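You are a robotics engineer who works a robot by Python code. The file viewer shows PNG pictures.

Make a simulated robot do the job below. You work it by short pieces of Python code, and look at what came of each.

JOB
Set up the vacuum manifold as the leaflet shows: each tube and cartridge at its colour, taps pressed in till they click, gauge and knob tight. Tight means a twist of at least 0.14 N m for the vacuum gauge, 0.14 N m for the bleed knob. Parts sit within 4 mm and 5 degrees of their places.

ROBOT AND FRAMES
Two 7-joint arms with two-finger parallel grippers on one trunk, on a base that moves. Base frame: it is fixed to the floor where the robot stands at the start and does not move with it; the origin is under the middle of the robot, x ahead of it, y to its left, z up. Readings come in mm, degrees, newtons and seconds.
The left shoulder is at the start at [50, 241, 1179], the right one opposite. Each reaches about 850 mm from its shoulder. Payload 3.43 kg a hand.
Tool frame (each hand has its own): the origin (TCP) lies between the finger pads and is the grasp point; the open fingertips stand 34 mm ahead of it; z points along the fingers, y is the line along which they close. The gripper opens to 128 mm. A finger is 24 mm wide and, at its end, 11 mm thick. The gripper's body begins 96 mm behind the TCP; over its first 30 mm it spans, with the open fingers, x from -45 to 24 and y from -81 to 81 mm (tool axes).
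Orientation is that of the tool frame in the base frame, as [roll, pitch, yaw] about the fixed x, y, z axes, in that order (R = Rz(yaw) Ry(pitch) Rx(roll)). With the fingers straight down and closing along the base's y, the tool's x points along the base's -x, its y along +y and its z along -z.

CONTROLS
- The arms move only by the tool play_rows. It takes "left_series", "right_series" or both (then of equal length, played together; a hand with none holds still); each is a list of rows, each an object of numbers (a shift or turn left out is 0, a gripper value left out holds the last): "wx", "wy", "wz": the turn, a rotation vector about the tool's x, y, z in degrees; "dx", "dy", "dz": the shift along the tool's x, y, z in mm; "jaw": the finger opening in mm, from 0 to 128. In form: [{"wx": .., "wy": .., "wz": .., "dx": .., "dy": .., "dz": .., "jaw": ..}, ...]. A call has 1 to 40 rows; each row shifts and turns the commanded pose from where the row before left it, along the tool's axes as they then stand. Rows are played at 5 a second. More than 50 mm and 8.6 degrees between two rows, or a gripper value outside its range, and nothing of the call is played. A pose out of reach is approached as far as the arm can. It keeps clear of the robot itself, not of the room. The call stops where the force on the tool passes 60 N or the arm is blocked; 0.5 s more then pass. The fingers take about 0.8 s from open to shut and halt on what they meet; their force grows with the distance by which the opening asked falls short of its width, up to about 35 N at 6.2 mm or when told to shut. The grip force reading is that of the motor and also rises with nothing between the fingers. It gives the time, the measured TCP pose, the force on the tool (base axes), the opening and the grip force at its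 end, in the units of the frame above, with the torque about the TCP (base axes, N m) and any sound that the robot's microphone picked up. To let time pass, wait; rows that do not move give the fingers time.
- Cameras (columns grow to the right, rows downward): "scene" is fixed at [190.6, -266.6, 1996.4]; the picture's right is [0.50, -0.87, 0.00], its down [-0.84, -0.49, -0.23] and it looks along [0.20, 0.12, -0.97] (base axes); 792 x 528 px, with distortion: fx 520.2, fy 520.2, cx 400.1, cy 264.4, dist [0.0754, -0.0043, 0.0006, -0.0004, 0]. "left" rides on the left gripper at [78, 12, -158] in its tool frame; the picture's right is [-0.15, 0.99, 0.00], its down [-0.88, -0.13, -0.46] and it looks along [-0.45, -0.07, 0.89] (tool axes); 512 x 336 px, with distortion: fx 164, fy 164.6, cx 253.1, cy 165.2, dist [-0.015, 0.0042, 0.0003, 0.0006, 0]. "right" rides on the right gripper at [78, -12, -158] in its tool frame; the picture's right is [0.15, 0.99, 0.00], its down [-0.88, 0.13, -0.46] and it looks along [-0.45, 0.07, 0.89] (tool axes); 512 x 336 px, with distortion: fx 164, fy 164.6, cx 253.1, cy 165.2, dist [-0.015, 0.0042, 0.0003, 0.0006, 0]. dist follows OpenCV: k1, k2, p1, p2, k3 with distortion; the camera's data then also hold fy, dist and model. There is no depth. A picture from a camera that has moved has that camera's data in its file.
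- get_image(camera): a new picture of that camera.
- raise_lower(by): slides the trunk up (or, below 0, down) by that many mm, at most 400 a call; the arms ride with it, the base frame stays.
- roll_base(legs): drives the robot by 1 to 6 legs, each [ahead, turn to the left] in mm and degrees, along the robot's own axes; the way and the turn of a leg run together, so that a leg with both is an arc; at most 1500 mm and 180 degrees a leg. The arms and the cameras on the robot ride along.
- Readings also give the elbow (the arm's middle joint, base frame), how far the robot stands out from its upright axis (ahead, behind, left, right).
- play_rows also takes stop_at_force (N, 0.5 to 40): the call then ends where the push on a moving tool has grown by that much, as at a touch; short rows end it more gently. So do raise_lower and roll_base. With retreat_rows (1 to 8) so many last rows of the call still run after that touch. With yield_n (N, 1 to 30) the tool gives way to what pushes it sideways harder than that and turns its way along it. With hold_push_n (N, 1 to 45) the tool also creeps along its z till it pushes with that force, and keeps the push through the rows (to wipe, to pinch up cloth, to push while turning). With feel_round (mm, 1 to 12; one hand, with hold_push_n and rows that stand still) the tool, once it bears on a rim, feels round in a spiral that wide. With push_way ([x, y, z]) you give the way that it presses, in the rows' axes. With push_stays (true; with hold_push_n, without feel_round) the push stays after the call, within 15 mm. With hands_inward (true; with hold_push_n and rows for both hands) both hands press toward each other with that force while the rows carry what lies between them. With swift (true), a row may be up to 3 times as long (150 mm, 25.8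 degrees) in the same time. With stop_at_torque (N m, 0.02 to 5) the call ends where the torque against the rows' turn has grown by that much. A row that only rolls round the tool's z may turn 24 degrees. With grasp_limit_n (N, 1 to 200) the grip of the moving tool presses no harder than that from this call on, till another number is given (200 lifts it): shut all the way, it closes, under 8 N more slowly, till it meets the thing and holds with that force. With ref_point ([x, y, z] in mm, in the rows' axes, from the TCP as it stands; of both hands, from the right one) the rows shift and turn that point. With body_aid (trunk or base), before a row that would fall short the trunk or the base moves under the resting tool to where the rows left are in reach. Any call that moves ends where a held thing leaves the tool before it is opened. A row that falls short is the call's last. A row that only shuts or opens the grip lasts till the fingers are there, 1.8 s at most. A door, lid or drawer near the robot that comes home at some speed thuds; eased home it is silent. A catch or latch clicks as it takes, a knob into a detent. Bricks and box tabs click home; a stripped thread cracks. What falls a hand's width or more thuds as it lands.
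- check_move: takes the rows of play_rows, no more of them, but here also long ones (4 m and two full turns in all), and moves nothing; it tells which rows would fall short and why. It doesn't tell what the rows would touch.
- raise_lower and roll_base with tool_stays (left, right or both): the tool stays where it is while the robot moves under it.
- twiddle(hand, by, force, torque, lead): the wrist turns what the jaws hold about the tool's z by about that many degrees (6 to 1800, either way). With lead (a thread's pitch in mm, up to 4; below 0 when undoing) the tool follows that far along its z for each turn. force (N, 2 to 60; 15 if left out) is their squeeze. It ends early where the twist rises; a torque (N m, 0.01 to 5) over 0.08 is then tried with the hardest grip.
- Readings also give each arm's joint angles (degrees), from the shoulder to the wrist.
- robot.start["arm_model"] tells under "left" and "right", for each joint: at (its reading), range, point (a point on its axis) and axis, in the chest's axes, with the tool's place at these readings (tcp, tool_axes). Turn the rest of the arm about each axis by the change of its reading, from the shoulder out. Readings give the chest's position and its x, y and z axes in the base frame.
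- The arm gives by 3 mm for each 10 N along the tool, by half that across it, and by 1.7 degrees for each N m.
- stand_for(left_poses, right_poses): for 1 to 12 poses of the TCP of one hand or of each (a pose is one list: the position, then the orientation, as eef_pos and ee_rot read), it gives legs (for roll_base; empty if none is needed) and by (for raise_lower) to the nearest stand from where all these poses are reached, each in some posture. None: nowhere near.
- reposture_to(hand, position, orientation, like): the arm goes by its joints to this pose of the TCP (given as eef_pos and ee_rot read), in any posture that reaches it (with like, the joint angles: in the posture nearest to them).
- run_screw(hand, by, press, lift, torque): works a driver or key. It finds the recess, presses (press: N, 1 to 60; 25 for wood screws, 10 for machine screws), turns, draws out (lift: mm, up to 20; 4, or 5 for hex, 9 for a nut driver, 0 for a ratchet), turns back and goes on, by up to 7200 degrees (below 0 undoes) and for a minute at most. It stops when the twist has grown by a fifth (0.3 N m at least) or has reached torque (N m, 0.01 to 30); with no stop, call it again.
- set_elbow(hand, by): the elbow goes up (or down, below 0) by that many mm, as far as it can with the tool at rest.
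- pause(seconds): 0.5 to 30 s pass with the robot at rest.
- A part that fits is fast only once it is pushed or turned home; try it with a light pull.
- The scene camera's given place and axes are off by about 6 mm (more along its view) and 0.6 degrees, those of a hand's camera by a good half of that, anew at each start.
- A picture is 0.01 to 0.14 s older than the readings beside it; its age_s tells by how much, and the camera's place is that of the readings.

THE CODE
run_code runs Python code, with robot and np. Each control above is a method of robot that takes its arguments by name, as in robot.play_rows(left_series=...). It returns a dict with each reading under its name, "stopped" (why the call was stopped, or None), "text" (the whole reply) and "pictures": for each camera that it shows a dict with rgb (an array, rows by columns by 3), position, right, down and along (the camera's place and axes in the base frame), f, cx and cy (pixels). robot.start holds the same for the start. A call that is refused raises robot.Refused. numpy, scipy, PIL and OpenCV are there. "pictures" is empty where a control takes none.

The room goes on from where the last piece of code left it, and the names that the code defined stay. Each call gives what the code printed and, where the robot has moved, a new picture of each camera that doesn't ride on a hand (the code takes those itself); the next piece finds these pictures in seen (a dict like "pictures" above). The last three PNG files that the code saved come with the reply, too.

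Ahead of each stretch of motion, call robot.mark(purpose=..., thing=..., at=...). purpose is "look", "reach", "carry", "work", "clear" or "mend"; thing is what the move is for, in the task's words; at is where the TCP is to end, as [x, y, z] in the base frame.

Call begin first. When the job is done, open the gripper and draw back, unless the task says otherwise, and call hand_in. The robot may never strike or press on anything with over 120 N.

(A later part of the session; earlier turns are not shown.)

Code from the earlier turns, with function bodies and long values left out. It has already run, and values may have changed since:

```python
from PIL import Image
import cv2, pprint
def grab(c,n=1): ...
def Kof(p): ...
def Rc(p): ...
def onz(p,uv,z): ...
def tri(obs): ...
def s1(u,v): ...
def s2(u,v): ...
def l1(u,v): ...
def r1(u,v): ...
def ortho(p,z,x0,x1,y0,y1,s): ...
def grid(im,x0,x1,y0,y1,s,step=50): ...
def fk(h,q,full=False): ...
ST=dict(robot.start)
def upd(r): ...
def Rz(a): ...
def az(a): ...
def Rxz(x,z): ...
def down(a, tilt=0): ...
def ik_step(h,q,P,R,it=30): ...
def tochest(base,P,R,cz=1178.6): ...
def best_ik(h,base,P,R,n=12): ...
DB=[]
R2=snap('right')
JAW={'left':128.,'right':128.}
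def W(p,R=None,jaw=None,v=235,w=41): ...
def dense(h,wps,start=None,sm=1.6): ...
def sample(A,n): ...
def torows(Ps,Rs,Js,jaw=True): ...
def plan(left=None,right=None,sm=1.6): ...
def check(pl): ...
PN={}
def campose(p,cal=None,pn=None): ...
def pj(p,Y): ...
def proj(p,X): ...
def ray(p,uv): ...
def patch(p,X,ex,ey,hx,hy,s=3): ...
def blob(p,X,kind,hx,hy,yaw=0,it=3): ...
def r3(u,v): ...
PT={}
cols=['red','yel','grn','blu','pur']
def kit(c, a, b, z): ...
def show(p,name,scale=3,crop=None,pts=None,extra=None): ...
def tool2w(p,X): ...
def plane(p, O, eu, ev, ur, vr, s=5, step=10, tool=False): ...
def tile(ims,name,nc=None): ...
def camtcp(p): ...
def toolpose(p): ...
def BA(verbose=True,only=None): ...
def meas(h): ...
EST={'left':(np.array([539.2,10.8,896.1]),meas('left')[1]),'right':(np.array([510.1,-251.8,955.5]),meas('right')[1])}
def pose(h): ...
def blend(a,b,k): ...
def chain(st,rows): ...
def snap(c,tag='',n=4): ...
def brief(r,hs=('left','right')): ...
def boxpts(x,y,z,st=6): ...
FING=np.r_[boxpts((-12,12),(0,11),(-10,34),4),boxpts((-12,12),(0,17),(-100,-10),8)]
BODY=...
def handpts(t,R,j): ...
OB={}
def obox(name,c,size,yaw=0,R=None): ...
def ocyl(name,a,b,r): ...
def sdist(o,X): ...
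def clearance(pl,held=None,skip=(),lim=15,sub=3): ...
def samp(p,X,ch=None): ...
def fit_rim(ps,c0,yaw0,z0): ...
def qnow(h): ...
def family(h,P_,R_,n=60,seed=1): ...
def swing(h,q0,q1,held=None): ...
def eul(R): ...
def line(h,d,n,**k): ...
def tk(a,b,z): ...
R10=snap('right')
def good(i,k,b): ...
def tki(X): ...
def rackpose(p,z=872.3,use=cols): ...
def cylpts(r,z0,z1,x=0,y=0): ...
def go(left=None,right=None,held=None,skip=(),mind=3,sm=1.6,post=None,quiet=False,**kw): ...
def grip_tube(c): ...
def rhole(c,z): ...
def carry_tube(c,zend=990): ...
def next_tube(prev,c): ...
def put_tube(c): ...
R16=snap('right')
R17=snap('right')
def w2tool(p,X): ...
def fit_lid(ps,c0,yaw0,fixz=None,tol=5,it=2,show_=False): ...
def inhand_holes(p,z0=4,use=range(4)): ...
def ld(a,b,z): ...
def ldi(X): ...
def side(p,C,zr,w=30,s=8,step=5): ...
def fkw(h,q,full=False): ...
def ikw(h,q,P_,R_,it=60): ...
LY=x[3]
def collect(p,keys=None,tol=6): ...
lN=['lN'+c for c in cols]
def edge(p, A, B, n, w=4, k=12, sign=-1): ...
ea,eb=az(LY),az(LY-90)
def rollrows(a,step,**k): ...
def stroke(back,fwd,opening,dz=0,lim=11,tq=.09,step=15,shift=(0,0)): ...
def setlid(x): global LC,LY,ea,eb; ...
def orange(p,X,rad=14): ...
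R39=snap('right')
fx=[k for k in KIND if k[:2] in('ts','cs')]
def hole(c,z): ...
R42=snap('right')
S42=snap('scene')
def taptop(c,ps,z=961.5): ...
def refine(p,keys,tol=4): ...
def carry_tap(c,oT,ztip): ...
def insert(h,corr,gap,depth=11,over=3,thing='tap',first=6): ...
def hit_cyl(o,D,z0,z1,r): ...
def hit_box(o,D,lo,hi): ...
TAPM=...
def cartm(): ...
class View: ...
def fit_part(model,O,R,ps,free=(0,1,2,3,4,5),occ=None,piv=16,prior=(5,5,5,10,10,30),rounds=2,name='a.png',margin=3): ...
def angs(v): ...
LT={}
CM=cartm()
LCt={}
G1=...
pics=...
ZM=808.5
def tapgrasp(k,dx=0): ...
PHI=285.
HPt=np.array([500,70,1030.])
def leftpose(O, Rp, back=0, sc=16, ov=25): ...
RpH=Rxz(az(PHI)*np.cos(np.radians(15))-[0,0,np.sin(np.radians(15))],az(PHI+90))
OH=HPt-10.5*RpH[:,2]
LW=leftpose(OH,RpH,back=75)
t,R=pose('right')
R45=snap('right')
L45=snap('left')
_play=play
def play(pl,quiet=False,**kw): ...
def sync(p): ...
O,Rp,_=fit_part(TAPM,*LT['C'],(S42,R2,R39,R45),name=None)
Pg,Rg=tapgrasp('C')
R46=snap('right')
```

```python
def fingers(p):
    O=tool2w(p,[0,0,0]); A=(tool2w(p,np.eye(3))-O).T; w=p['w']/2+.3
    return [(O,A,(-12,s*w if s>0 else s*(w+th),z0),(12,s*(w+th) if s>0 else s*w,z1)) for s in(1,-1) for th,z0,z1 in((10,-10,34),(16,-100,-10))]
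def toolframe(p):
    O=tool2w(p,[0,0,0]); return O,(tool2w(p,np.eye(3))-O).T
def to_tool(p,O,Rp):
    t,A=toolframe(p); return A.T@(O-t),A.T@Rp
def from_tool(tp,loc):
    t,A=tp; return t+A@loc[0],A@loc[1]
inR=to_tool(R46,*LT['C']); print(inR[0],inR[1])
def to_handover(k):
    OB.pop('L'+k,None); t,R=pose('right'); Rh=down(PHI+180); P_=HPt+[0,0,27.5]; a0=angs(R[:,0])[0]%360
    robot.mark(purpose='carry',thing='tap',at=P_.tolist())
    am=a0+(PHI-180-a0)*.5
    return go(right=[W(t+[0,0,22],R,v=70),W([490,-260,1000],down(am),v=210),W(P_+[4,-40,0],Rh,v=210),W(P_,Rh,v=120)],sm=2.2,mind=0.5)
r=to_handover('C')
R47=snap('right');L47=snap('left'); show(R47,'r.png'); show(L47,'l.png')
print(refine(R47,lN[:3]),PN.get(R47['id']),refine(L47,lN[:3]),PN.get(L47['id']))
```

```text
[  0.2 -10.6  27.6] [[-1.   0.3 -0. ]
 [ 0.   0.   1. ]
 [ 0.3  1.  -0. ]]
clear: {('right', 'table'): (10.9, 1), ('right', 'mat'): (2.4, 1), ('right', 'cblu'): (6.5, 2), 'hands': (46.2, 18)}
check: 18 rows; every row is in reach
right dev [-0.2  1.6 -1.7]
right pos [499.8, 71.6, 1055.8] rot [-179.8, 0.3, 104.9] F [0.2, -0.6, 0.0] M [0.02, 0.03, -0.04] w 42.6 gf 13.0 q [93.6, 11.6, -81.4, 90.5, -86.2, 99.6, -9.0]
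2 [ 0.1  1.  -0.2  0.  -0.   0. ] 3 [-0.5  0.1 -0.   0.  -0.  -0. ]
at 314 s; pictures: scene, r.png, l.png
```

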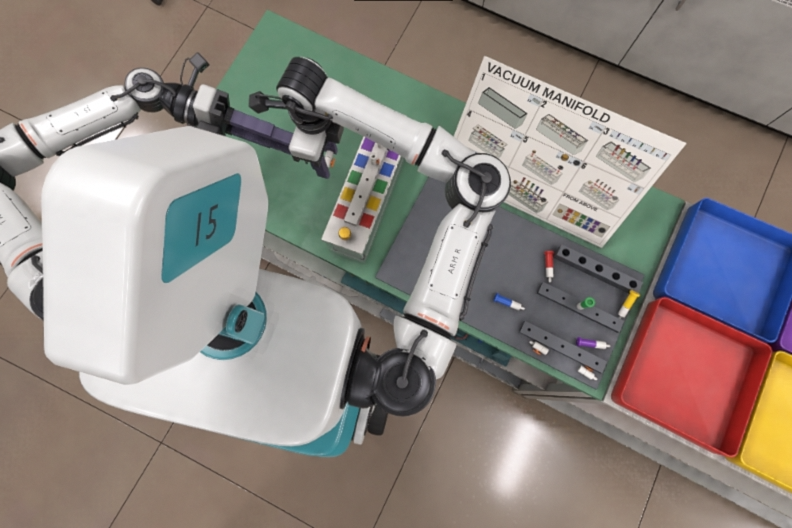

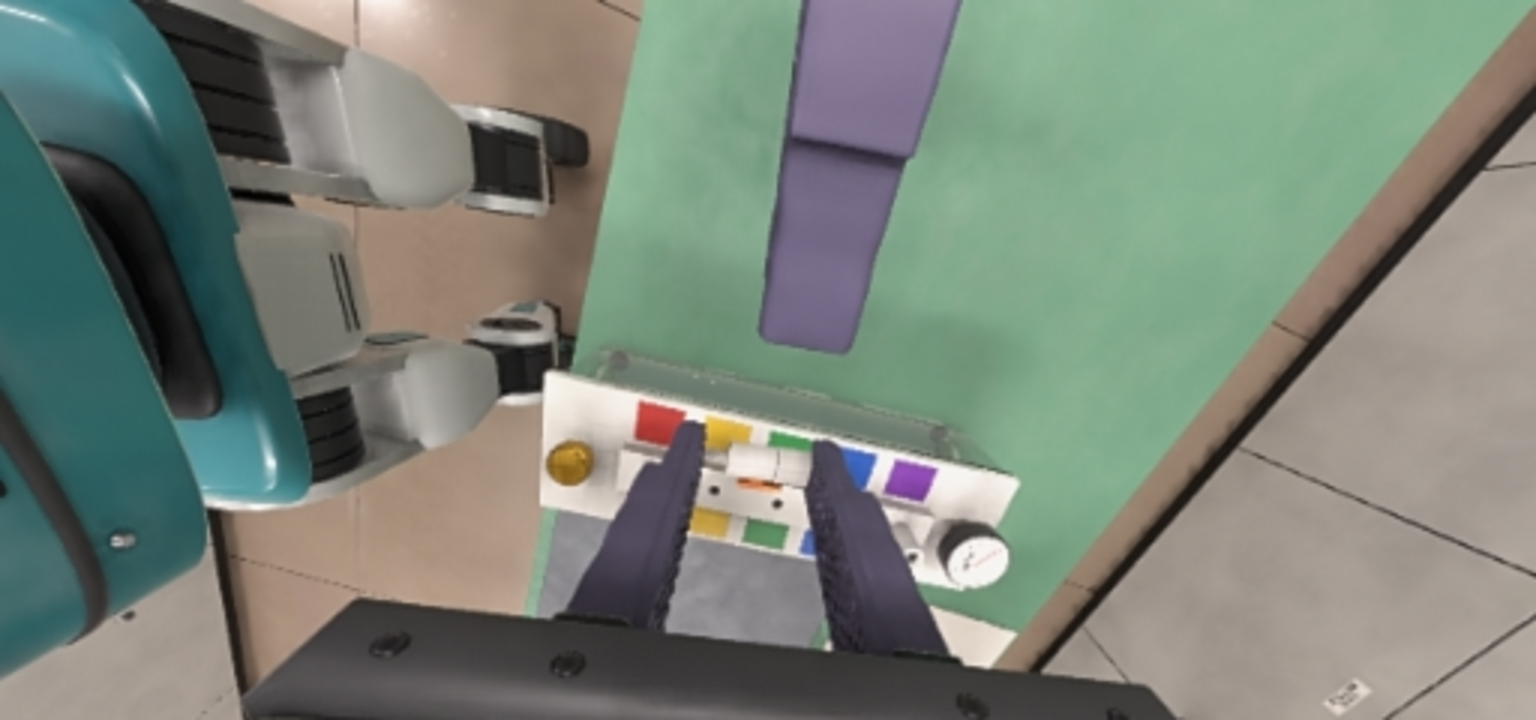

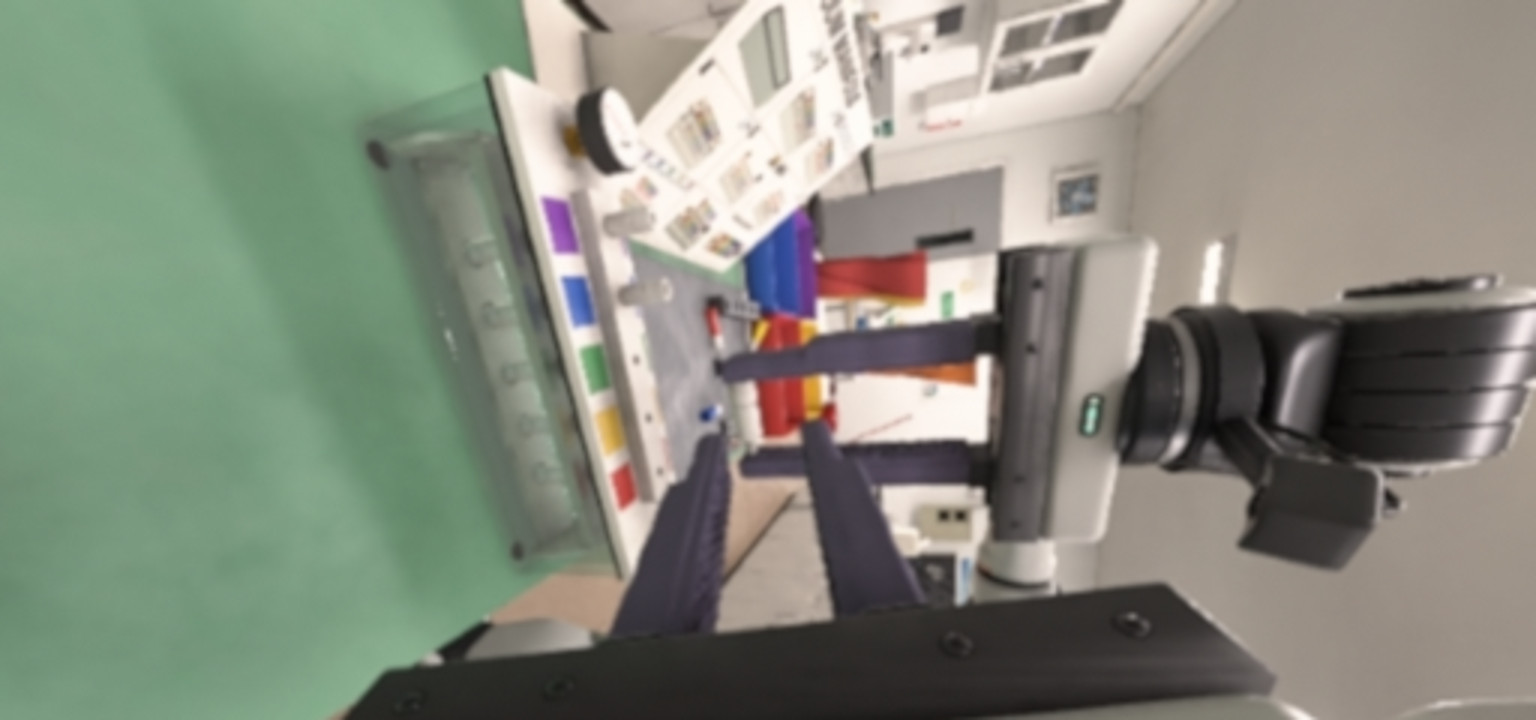

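```python
import inspect
print(FING.shape,BODY.shape, OB.keys())
O,Rp=from_tool(toolframe(R47),inR); print(O,Rp.round(3)); print(pose('left'),pose('right'),LW)
print(leftpose(O,Rp))
```

```text
(326, 3) (478, 3) dict_keys(['table', 'mat', 'bin', 'leaf', 'ts', 'cs', 'us', 'cgrn', 'wF', 'wB', 'wR', 'wP', 'lid', 'ridge', 'knob', 'gauge', 'cpur', 'cblu', 'cred', 'cyel', 'Tpur', 'fblu', 'fpur', 'fred', 'LA', 'LB', 'Tblu'])
[ 489.3   69.6 1028.6] [[ 0.2 -0.1  1. ]
 [-0.9  0.3  0.3]
 [-0.3 -1.   0. ]]
(array([ 479.7,  165.5, 1065.6]), array([[ 1. ,  0.1,  0.2],
       [ 0.3, -0.3, -0.9],
       [-0. ,  1. , -0.3]])) (array([ 499.7,   70.8, 1056.8]), array([[-0.3,  1. , -0. ],
       [ 1. ,  0.3, -0. ],
       [-0. , -0. , -1. ]])) (array([ 480.3,  164.7, 1055.9]), array([[ 1. ,  0.1,  0.2],
       [ 0.3, -0.2, -0.9],
       [-0. ,  1. , -0.3]]))
(array([ 498.5,   96.9, 1035.8]), array([[ 1. ,  0.1,  0.2],
       [ 0.3, -0.3, -0.9],
       [ 0. ,  1. , -0.3]]))
at 314 s; pictures: none, as the robot has not moved
```

```python
Pl,Rl=leftpose(O,Rp); Pb,_=leftpose(O,Rp,back=30)
pl=plan(left=[W(Pb,Rl,v=100),W(Pl,Rl,v=60)],sm=1.2); clearance(pl); check(pl)
print(JAW, ST['left_width'], toolframe(R47)[0], toolframe(L47)[0])
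# overlay of the tap model in the left picture
def overlay(p,segs,name,scale=4,crop=None):
    im=cv2.resize(p['rgb'],None,fx=scale,fy=scale,interpolation=cv2.INTER_CUBIC); o,Rc_=campose(p)
    for X,c in segs:
        uv=(pj(p,(np.array(X,float)-o)@Rc_)+.5)*scale-.5
        cv2.polylines(im,[np.round(uv).astype(np.int32)],False,c,1)
    if crop: im=im[crop[1]*scale:crop[3]*scale,crop[0]*scale:crop[2]*scale]
    Image.fromarray(im).save(name)
def ring(O,Rp,s,r): 
    t=np.linspace(0,2*np.pi,25); return O+s*Rp[:,2]+r*(np.cos(t)[:,None]*Rp[:,0]+np.sin(t)[:,None]*Rp[:,1])
segs=[(ring(O,Rp,0,7),(0,255,0)),(ring(O,Rp,32,7),(0,255,0)),(ring(O,Rp,-11,2.8),(0,255,0))]
overlay(L47,segs,'a.png',6,(190,110,320,220)); overlay(R47,segs,'b.png',6,(200,110,330,220)); show(L47,'c.png',2)
print(TAPM)
```

```text
clear: {'hands': (3.7, 6)}
check: 7 rows; every row is in reach
{'left': 30.0, 'right': 0} 30.0 [ 499.6   72.3 1056.2] [ 479.4  165.6 1065. ]
[('cyl', 0, 32, 7, 0), ('cyl', -11, 0, 2.8, 0), ('cyl', 31, 32.05, 3.2, 1), ('box', (10, -2, 3), (13, 2, 22), 2), ('box', (6, -3, 9.5), (10, 3, 15.5), 2)]
at 314 s; pictures: scene, a.png, b.png, c.png
```

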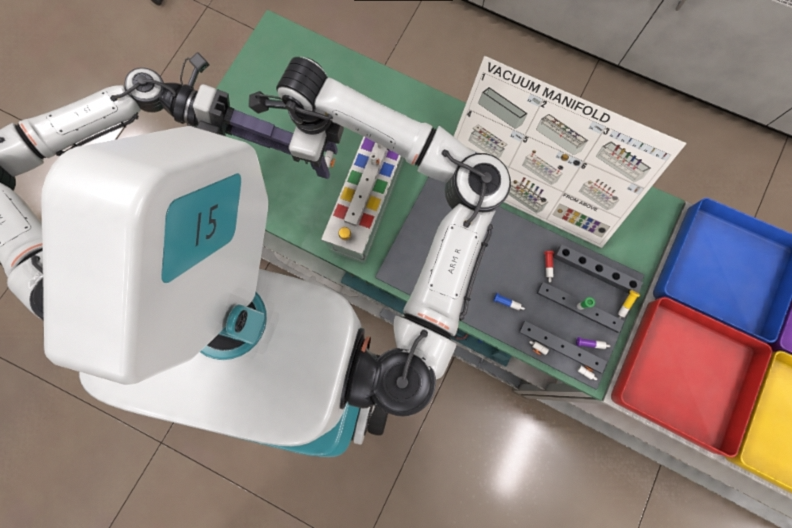

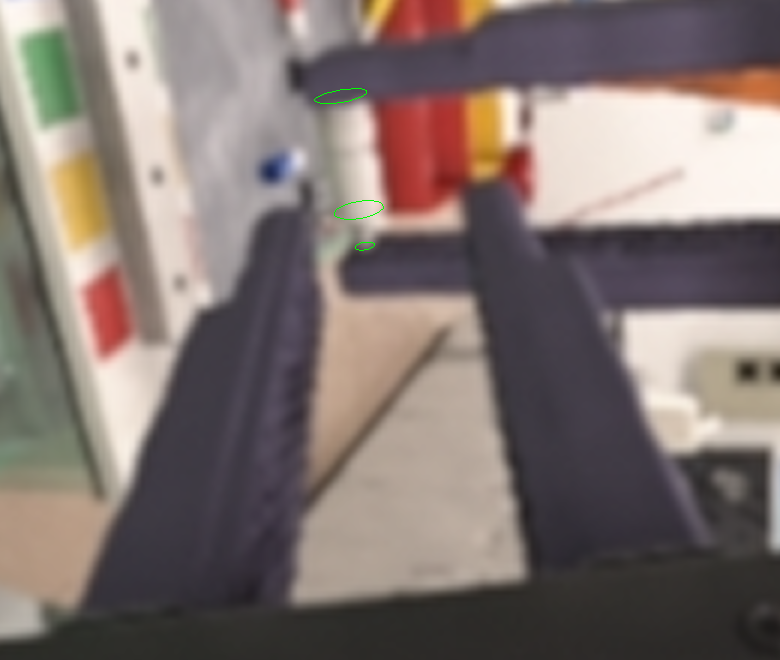

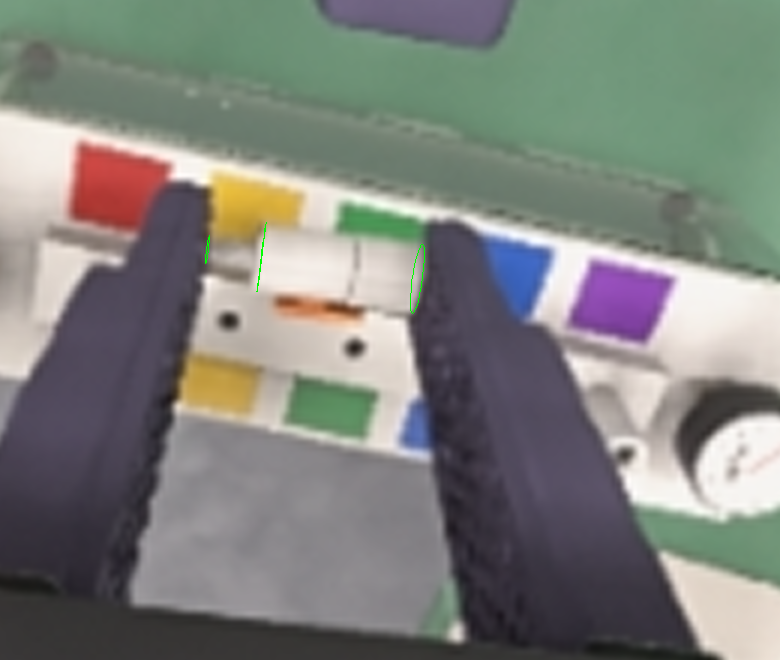

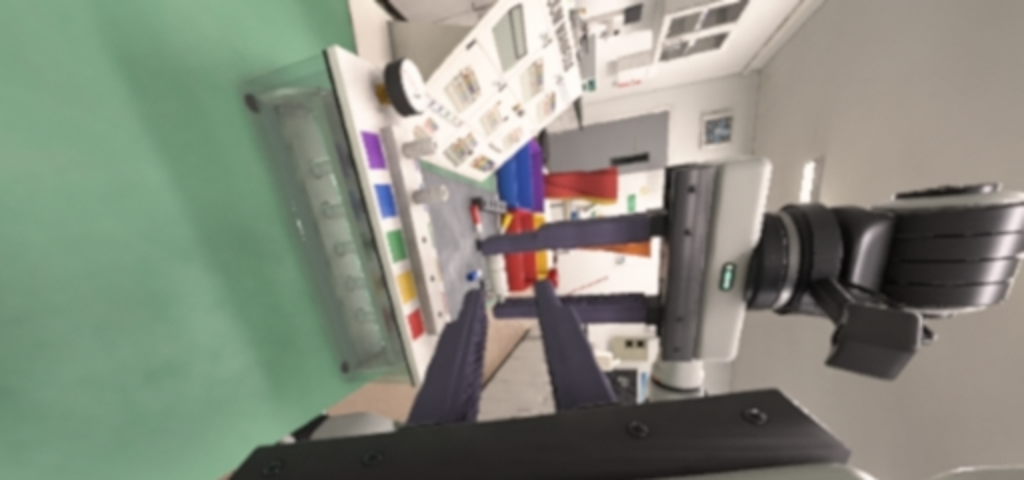

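```python
Pb,_=leftpose(O,Rp,back=24)
robot.mark(purpose='reach',thing='tap',at=Pl.tolist())
pl=plan(left=[W(Pb,Rl,v=90)],sm=1.2); clearance(pl); r=play(pl)
L48=snap('left'); R48=snap('right')
print(refine(L48,lN[:3]),refine(R48,lN[:3]))
O,Rp=from_tool(toolframe(R48),inR)
print(to_tool(L48,O,Rp))
segs=[(ring(O,Rp,0,7),(0,255,0)),(ring(O,Rp,32,7),(0,255,0)),(ring(O,Rp,-11,2.8),(0,255,0))]
def fingersegs(p,c=(255,255,0)):
    t,A=toolframe(p); w=p['w']/2; out=[]
    for s in(1,-1):
        out.append((np.array([[12,s*w,-10],[12,s*w,34],[-12,s*w,34],[-12,s*w,-10]])@A.T+t,c))
        out.append((np.array([[12,s*w,34],[12,s*(w+11),34],[-12,s*(w+11),34],[-12,s*w,34]])@A.T+t,c))
    return out
overlay(L48,segs+fingersegs(L48)+fingersegs(R48,(0,255,255)),'a.png',6,(190,110,320,220)); overlay(R48,segs+fingersegs(L48)+fingersegs(R48,(0,255,255)),'b.png',6,(200,90,330,200))
```

```text
clear: {'hands': (3.8, 5)}
left dev [ 0.3 -1.6 -1.1]
left pos [492.9, 117.5, 1041.5] rot [106.5, -0.5, 14.9] F [0.2, 1.3, -0.1] M [-0.01, 0.02, -0.02] w 30.0 gf 0.2 q [70.7, 55.3, -85.5, 103.8, -28.8, 42.0, 5.2]
2 2
(array([-15.8,  -0.5,  48.2]), array([[-0., -0.,  1.],
       [ 0., -1., -0.],
       [ 1.,  0.,  0.]]))
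at 315 s; pictures: scene, a.png, b.png
```

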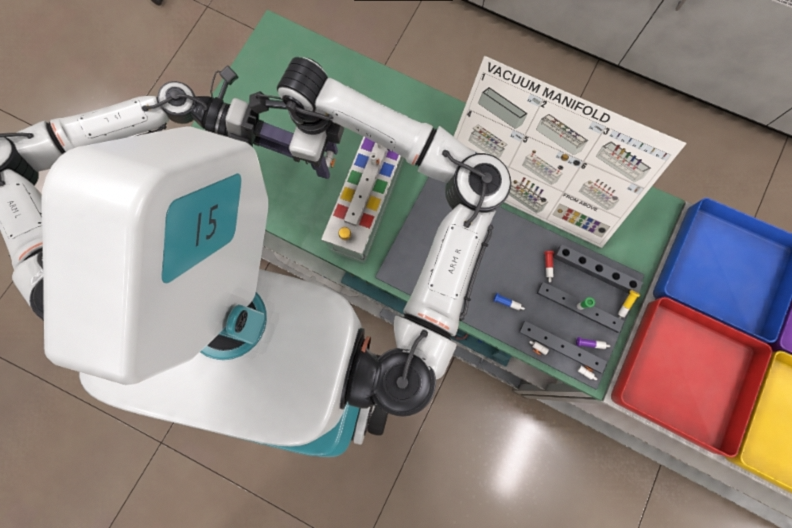

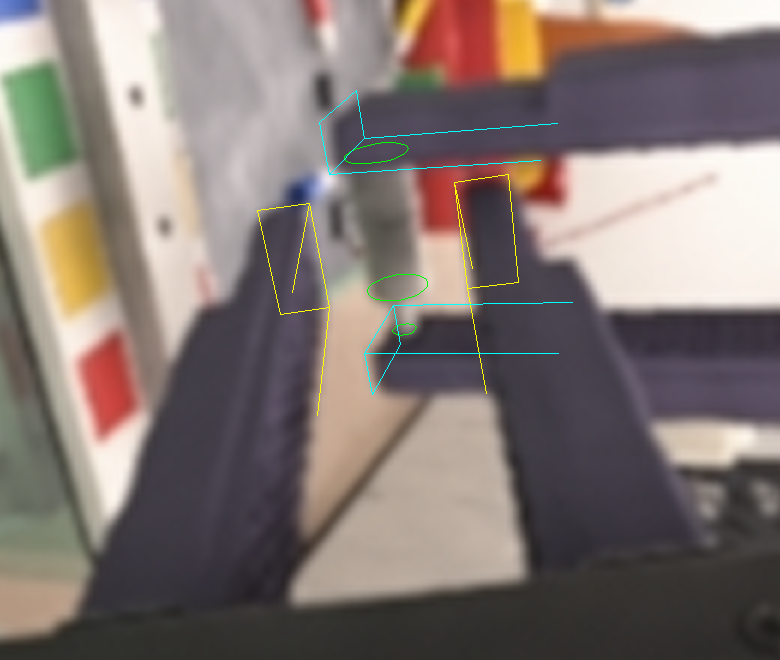

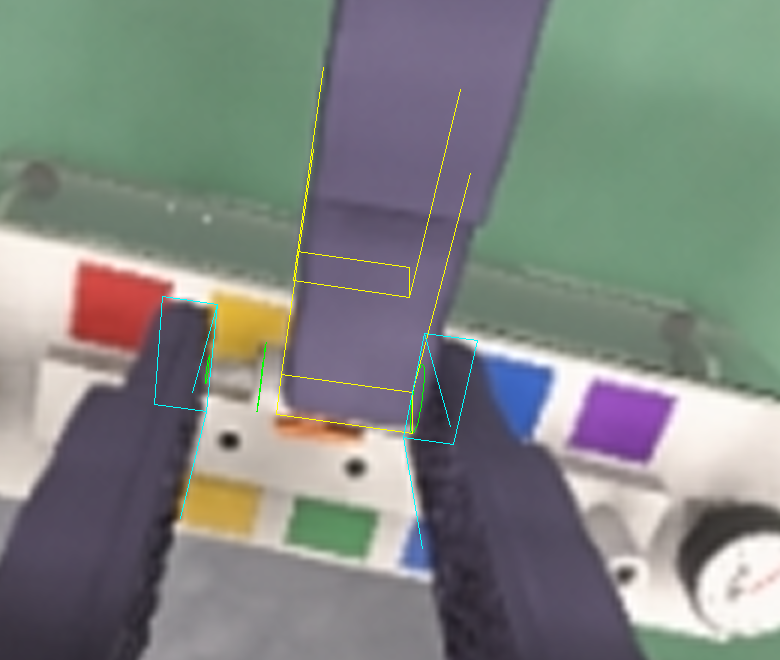

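```python
sync(L48); sync(R48)
rows=[dict(dx=.1,dy=-.25,dz=9),dict(dx=.1,dy=-.25,dz=9),dict(dz=5.2),{},dict(jaw=0)]
r=play({'left_series':rows},grasp_limit_n=30); brief(r,['right'])
L49=snap('left'); R49=snap('right'); print(refine(L49,lN[:3]),refine(R49,lN[:3]))
O,Rp=from_tool(toolframe(R49),inR); print(to_tool(L49,O,Rp))
segs=[(ring(O,Rp,0,7),(0,255,0)),(ring(O,Rp,32,7),(0,255,0)),(ring(O,Rp,-11,2.8),(0,255,0))]
overlay(L49,segs,'a.png',6,(190,110,320,220)); overlay(R49,segs,'b.png',6,(200,90,330,200))
```

```text
left dev [ 0.9  0.4 -1.4]
left pos [499.4, 97.1, 1034.2] rot [106.4, -0.5, 14.9] F [0.2, -0.1, 0.5] M [-0.01, 0.02, -0.02] w 13.3 gf 27.8 q [70.3, 52.2, -86.4, 103.6, -30.2, 38.9, 6.2]
  > left_mean force: [0.0, -0.14, 0.1]
  > right_mean force: [0.04, 0.11, -0.17]
right pos [499.7, 71.4, 1055.6] rot [-179.7, 0.3, 104.9] F [1.1, -0.3, -0.4] M [0.04, 0.0, -0.02] w 42.6 gf 13.8 q [93.5, 11.6, -81.4, 90.6, -86.2, 99.6, -9.0]
  > left_mean force: [0.0, -0.14, 0.1]
  > right_mean force: [0.04, 0.11, -0.17]
3 1
(array([-16.5,   0.4,  25.4]), array([[-0., -0.,  1.],
       [-0., -1., -0.],
       [ 1., -0.,  0.]]))
at 317 s; pictures: scene, a.png, b.png
```

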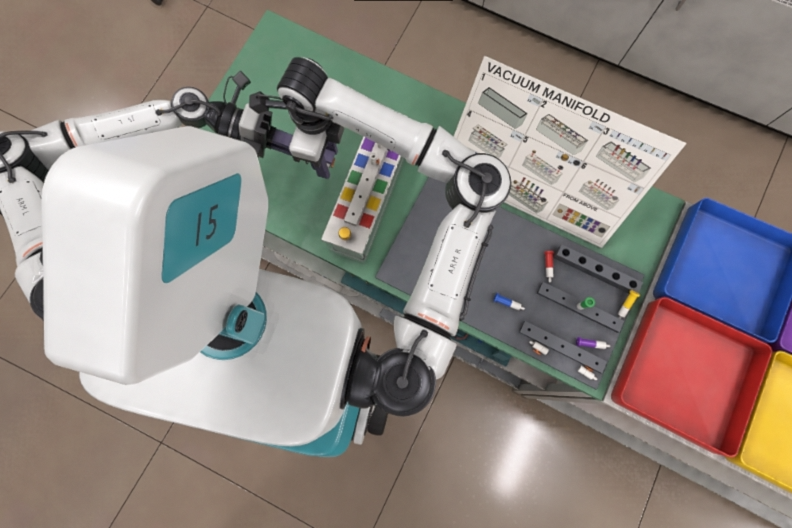

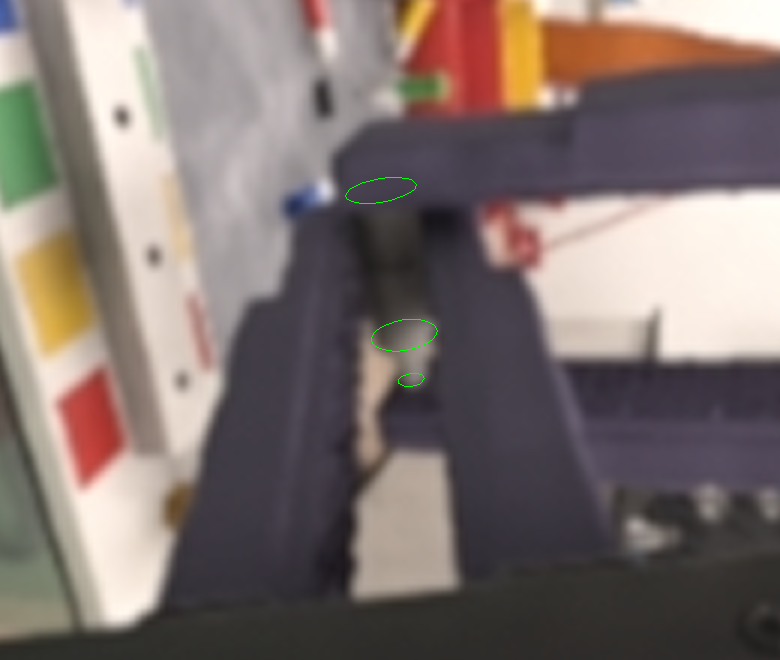

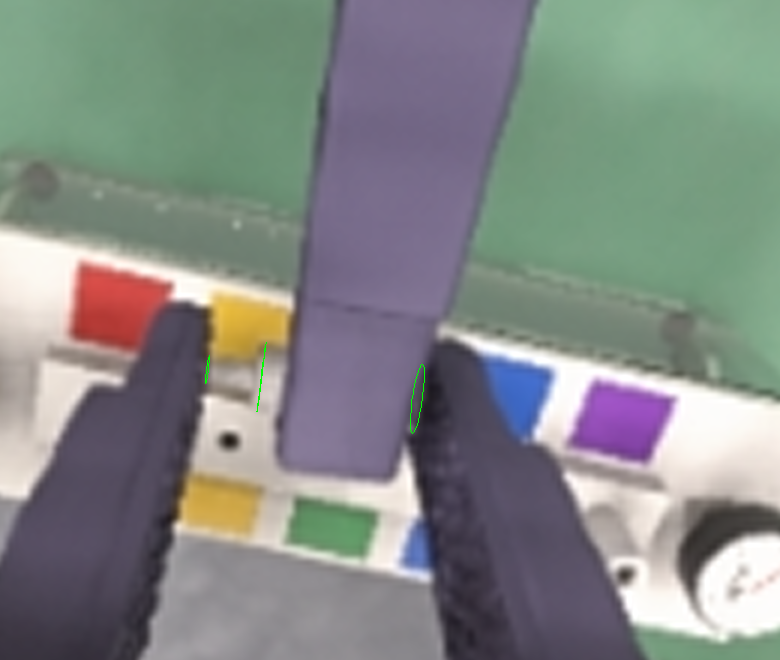

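```python
inL=to_tool(L49,O,Rp); print(inL[0],inL[1].round(3))
inL=(np.array([inL[0][0],0,inL[0][2]]),np.array([[0,0,1],[0,-1,0],[1,0,0.]]))
RLI=Rxz([0,0,1],az(LY+90))
def lhover(c,gap=5): return hole(c,929.45+11+gap)-RLI@inL[0]
def merge(a,b,delay=0,da=0):
    (ka,ra),=a.items(); (kb,rb),=b.items(); rb=[{}]*delay+rb; ra=[{}]*da+ra; n=max(len(ra),len(rb))
    return {ka:ra+[{}]*(n-len(ra)),kb:rb+[{}]*(n-len(rb))}
sync(L49)
PgA,RgA=tapgrasp('A'); print(PgA,angs(RgA[:,0]),OB['ts'])
PgA[0]=421.5
t,R=pose('right')
JAW['right']=42.6
pr=plan(right=[W(t,R,jaw=54),W(t+az(285)*45+[0,0,8],R,v=130),W([480,-260,1000],down(52),v=215),W(PgA+[0,0,60],RgA,v=215),W(PgA+[0,0,24],RgA,v=110)],sm=1.6)
pr['right_series']=[dict(jaw=54),dict(jaw=54)]+[dict(x,jaw=54) for x in pr['right_series']]
tl_,Rl_=pose('left')
pll=plan(left=[W(lhover('grn',45),RLI,v=120,w=40),W(lhover('grn'),RLI,v=70)],sm=2)
pl=merge(pr,pll,delay=7)
tapL=lambda: cylpts(inL[0]+[-11,0,0],[1,0,0],7,43) if False else np.array([inL[0]+[s,7*np.cos(a)*(1 if s>=0 else .4),7*np.sin(a)*(1 if s>=0 else .4)] for s in(-11,0,16,32) for a in np.arange(8)*np.pi/4])
clearance(pl,held={'left':tapL()}); check(pl)
print(lhover('grn'))
```

```text
[-16.5   0.4  25.4] [[-0. -0.  1.]
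 [-0. -1. -0.]
 [ 1. -0.  0.]]
[ 425.2 -494.4  844.3] (-2.1, 0.0) ('box', array([ 451.6, -539.2,  813.3]), array([[ 1., -0.,  0.],
       [ 0.,  1.,  0.],
       [ 0.,  0.,  1.]]), array([14. , 97.5,  7. ]))
clear: {'hands': (1.5, 1), ('right', 'LA'): (11.9, 24), ('right', 'ts'): (14.0, 21), ('left', 'ridge'): (5.1, 24)}
check: 24 rows; every row is in reach
[535.4  35.4 961.9]
at 317 s; pictures: scene
```

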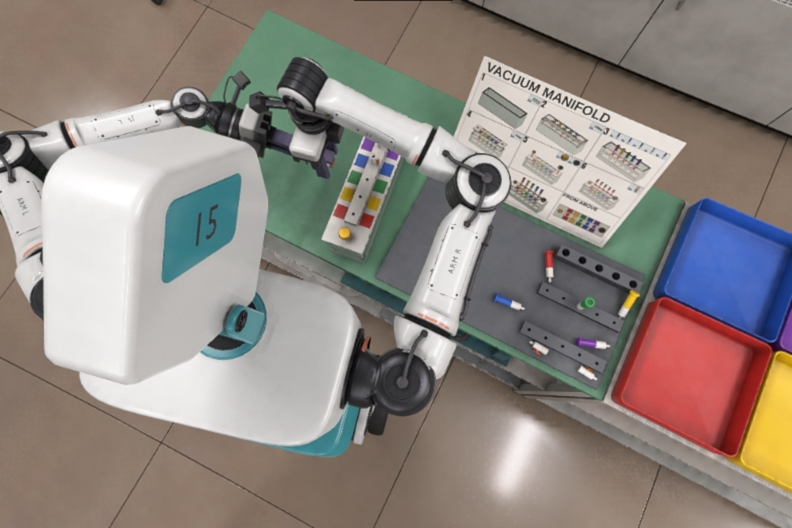

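```python
robot.mark(purpose='carry',thing='tap',at=lhover('grn').tolist())
r=play(pl)
L50=snap('left'); R50=snap('right'); S50=snap('scene')
print(refine(L50,lN[:3]),refine(R50,fx))
print(toolframe(L50)[0],pose('left')[0], toolframe(R50)[0],pose('right')[0])
O,Rp=from_tool(toolframe(L50),inL); print('tip',ldi(O-11*Rp[:,2]),angs(Rp[:,2]),angs(Rp[:,0]))
segs=[(ring(O,Rp,0,7),(0,255,0)),(ring(O,Rp,32,7),(0,255,0)),(ring(O,Rp,-11,2.8),(0,255,0))]+[(ring(hole(c,929.45),np.eye(3),0,3),(255,0,0)) for c in cols]
overlay(L50,segs,'a.png',6,(190,110,320,220)); show(L50,'b.png',2); show(R50,'c.png',2)
```

```text
right dev [ 0.5 -0.6 -1.6]
left dev [ 1.4 -1.2  0.3]
right pos [422.0, -495.0, 866.7] rot [-179.7, -0.3, -1.8] F [0.4, -0.5, 0.6] M [0.05, 0.01, 0.03] w 53.5 gf 0.0 q [74.3, 116.5, -104.8, 120.6, -99.0, 61.3, 23.6]
left pos [536.8, 34.2, 962.2] rot [-145.4, -89.6, -114.7] F [-0.3, -1.0, 0.8] M [-0.02, 0.0, -0.03] w 13.3 gf 28.0 q [39.9, 27.2, -57.6, 76.8, -39.1, 57.3, -97.4]
3 7
[536.1  35.3 962.1] [536.   35.2 962.2] [ 423.  -495.5  866.7] [ 421.6 -494.8  867.8]
tip [ -0.9  -0.1 934.4] (-98.7, 89.7) (-80.0, -0.3)
at 323 s; pictures: scene, a.png, b.png, c.png
```

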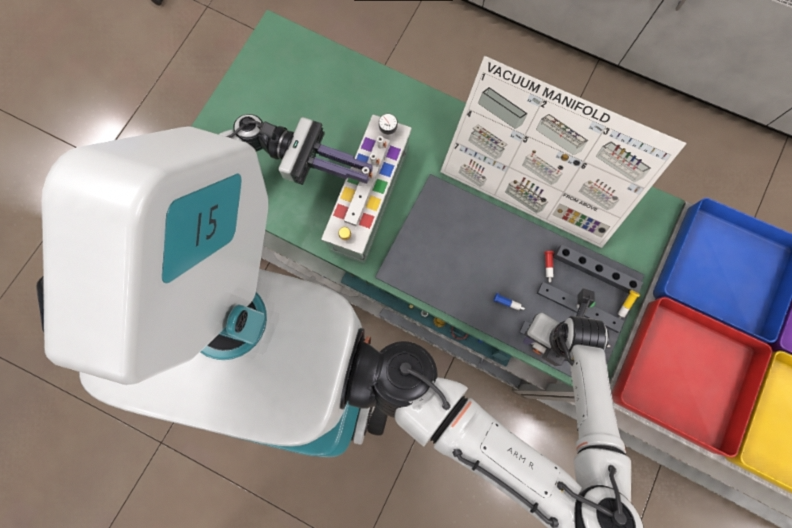

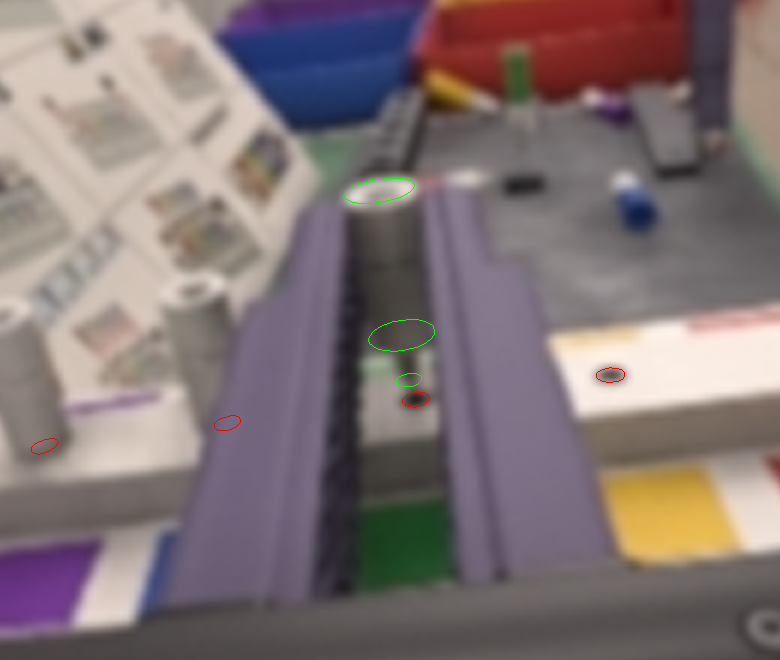

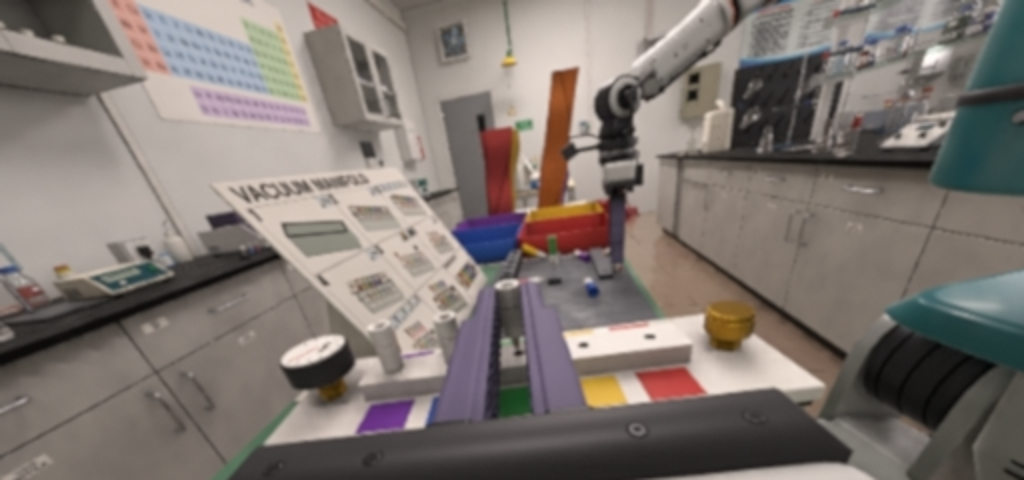

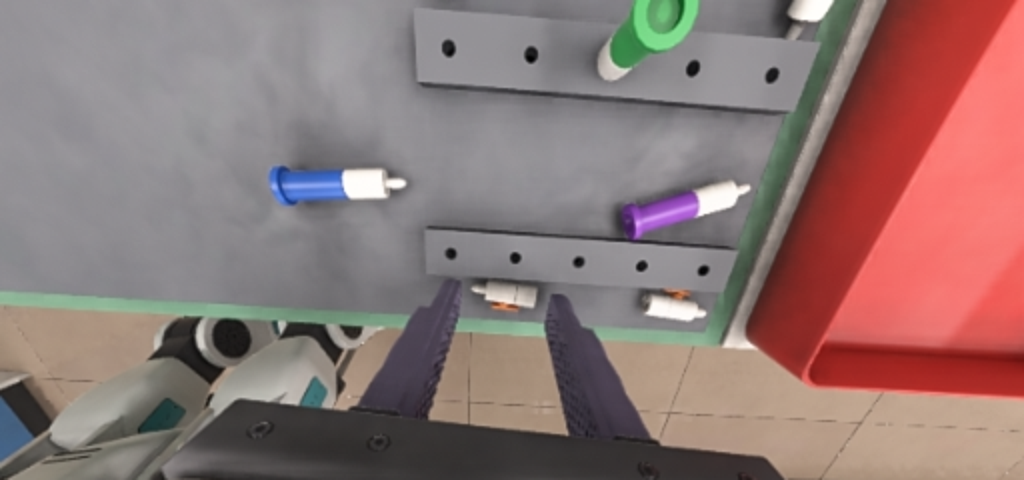

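```python
sync(L50)
robot.mark(purpose='carry',thing='tap',at=(pose('left')[0]-[0,0,11]).tolist())
r=insert('left',ea*.9+eb*.1,5.0,over=2.5)
L51=snap('left'); print(refine(L51,lN[:2]))
O,Rp=from_tool(toolframe(L51),inL); print('bottom',ldi(O),angs(Rp[:,2]),angs(Rp[:,0]))
segs=[(ring(O,Rp,0,7),(0,255,0)),(ring(O,Rp,32,7),(0,255,0))]+[(ring(hole(c,929.45),np.eye(3),0,3),(255,0,0)) for c in cols]
overlay(L51,segs,'a.png',6,(190,110,320,220))
```

```text
left dev [ 0.6 -1.   0.4]
left pos [535.8, 34.3, 951.5] rot [-141.5, -89.8, -118.4] F [0.4, -1.6, 0.4] M [0.02, 0.0, -0.01] w 13.3 gf 27.9 q [39.1, 26.4, -57.5, 75.0, -39.1, 58.2, -99.0]
left dev [-0.3 -0.9  3.5]
left pos [535.1, 34.1, 947.2] rot [-40.8, -89.6, 141.0] F [-0.8, -0.1, 4.9] M [-0.19, -0.04, 0.08] w 13.3 gf 27.3 q [38.6, 25.8, -57.2, 73.9, -38.8, 58.8, -100.2]
  > left_mean force: [0.13, 0.0, 5.68]
  > right_mean force: [0.06, 0.1, 0.37]
  > heard: snap
2
bottom [ -0.5  -0.5 931. ] (146.6, 89.6) (-79.8, 0.3)
at 325 s; pictures: scene, a.png
```

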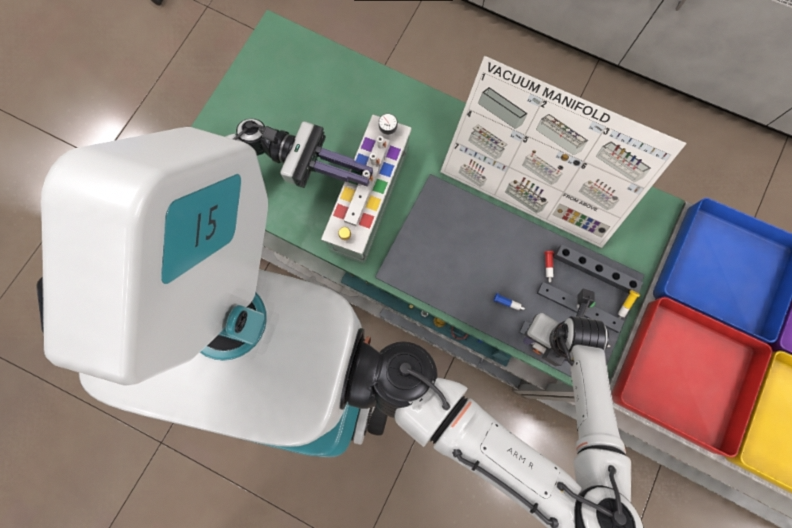

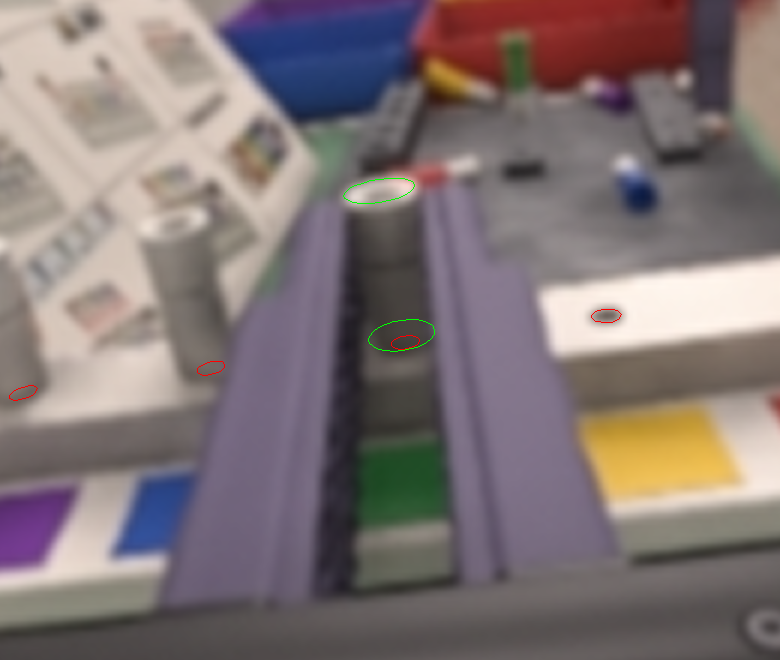

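```python
robot.mark(purpose='work',thing='tap',at=(pose('left')[0]).tolist())
r=play({'left_series':line('left',[0,0,-1.8],1)+[{},{},{}]})
L52=snap('left'); print(refine(L52,lN[:2])); O,Rp=from_tool(toolframe(L52),inL); print('bottom',ldi(O), 'EST',pose('left')[0])
overlay(L52,[(ring(O,Rp,0,7),(0,255,0)),(ring(O,Rp,32,7),(0,255,0))],'a.png',6,(190,110,320,220))
```

```text
left dev [-0.3 -0.9  5.2]
left pos [535.1, 34.1, 947.1] rot [-30.9, -89.3, 131.0] F [-0.5, 1.2, 10.4] M [-0.16, -0.01, 0.07] w 13.3 gf 27.6 q [38.6, 25.6, -57.1, 73.5, -38.7, 59.0, -100.4]
  > left_mean force: [-0.88, 1.12, 9.35]
  > right_mean force: [0.04, -0.16, 0.14]
2
bottom [ -0.5  -0.9 930.9] EST [535.4  35.  941.9]
at 326 s; pictures: scene, a.png
```

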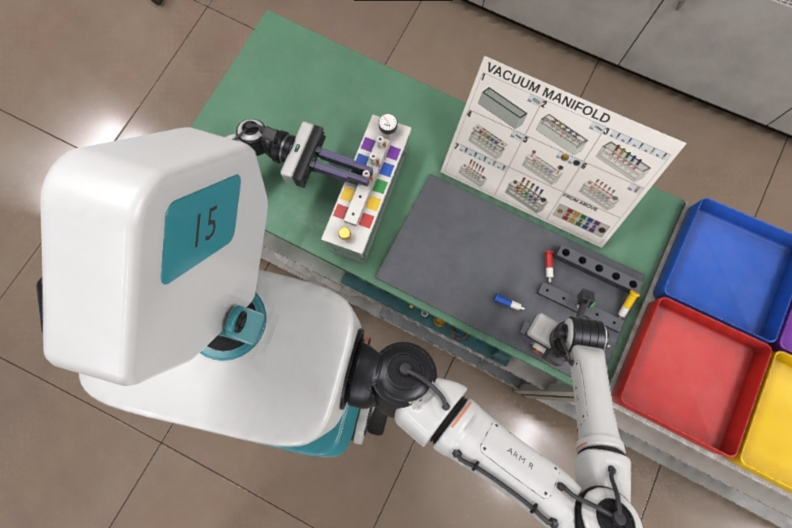

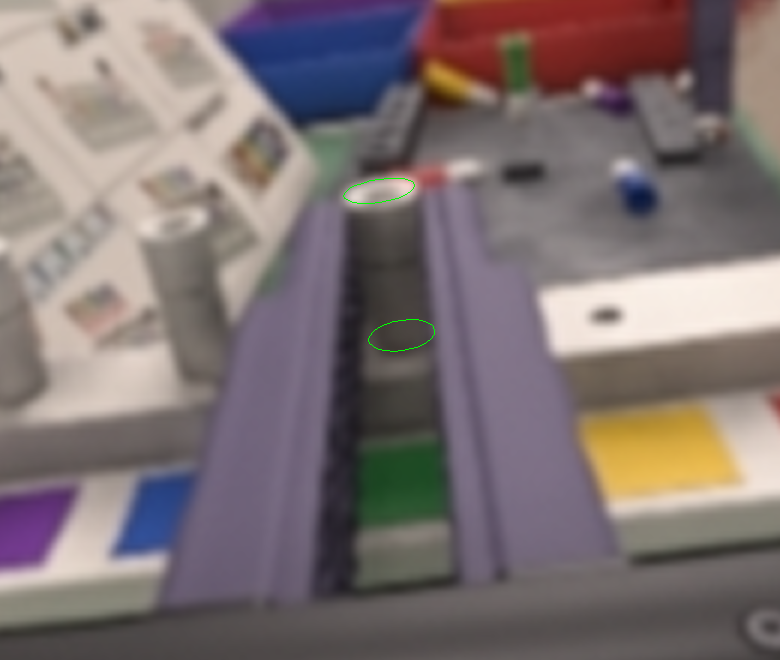

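```python
r=play({'left_series':line('left',[0,0,6.2],2)+[{},{}]})
L53=snap('left'); print(refine(L53,lN[:2])); O,Rp=from_tool(toolframe(L53),inL); print('bottom',ldi(O))
R53=snap('right'); print(refine(R53,fx))
O,Rp,sd=fit_part(TAPM,*LT['A'],[R53,R45,R42],occ=fingers(R53)); print('A',O-11*Rp[:,2],O+32*Rp[:,2],angs(Rp[:,0]),angs(Rp[:,2]),sd); print(LT['A'][0],O)
LTn=(O,Rp)
print([ (k,PT[k].round(1)) for k in fx])
plane(R53,[425,-495,816],[0,-1,0],[1,0,0],(-45,45),(-30,40),10,5).save('b.png') if hasattr(plane(R53,[425,-495,816],[0,-1,0],[1,0,0],(-45,45),(-30,40),10,5),'save') else Image.fromarray(plane(R53,[425,-495,816],[0,-1,0],[1,0,0],(-45,45),(-30,40),10,5)).save('b.png')
```

```text
left dev [-0.2 -1.  -0.8]
left pos [535.2, 34.0, 947.3] rot [-86.7, -89.9, -173.1] F [-0.3, -0.9, -0.5] M [-0.16, -0.06, 0.02] w 13.3 gf 28.2 q [38.7, 25.9, -57.3, 74.2, -39.1, 58.6, -99.8]
  > left_mean force: [-0.16, -0.13, -0.11]
  > right_mean force: [0.08, 0.1, 0.3]
2
bottom [ -0.4  -0.4 931. ]
7
A [ 425.4 -473.   814.9] [ 424.8 -515.9  817.9] (-179.9, -13.9) (-90.9, 4.0) [0.1 0.1 0.1 0.4 0.3 0.6]
[ 425.6 -483.9  816.3] [ 425.3 -483.9  815.7]
[('ts0', array([ 447.8, -459.3,  820.3])), ('cs0', array([ 547.7, -454.4,  822.5])), ('ts1', array([ 449.7, -499.2,  820.5])), ('cs1', array([ 549.6, -494.4,  822.9])), ('cs3', array([ 553.4, -573.9,  822.7])), ('ts4', array([ 455.5, -618.7,  820.6])), ('cs4', array([ 555.3, -613.8,  823.1]))]
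at 327 s; pictures: scene, a.png, b.png
```

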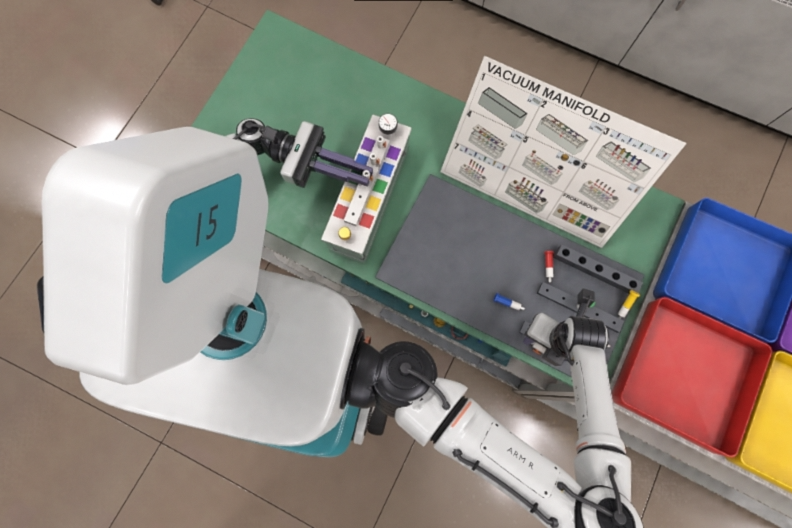

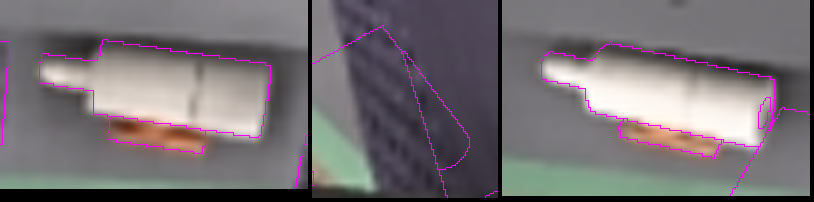

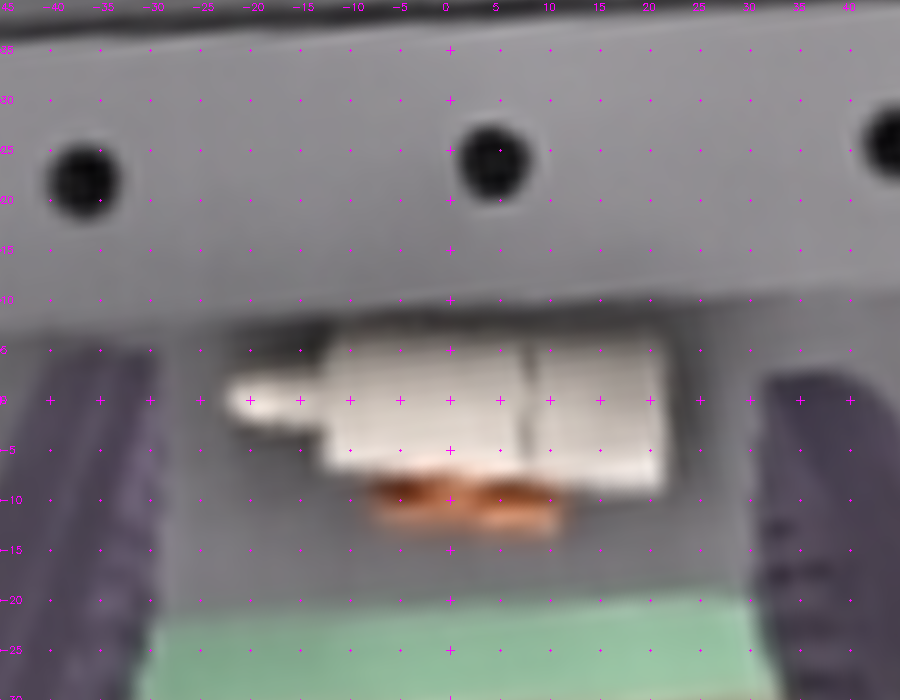

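```python
r=play({'left_series':line('left',[0,0,1.5],1)+[{},{}]})
L54=snap('left'); print(refine(L54,lN[:2])); O,Rp=from_tool(toolframe(L54),inL); print('bottom',ldi(O))
LT['A']=LTn
```

```text
left dev [0.4 0.3 0.7]
left pos [536.0, 35.2, 950.0] rot [-173.1, -89.4, -86.8] F [-0.7, -0.3, -0.6] M [0.1, 0.04, -0.02] w 13.3 gf 27.7 q [39.2, 26.4, -57.6, 75.0, -39.4, 58.1, -98.8]
  > left_mean force: [0.07, -0.21, 0.12]
  > right_mean force: [-0.12, -0.09, 0.22]
2
bottom [ -0.7   0.2 931.2]
at 328 s; pictures: scene
```

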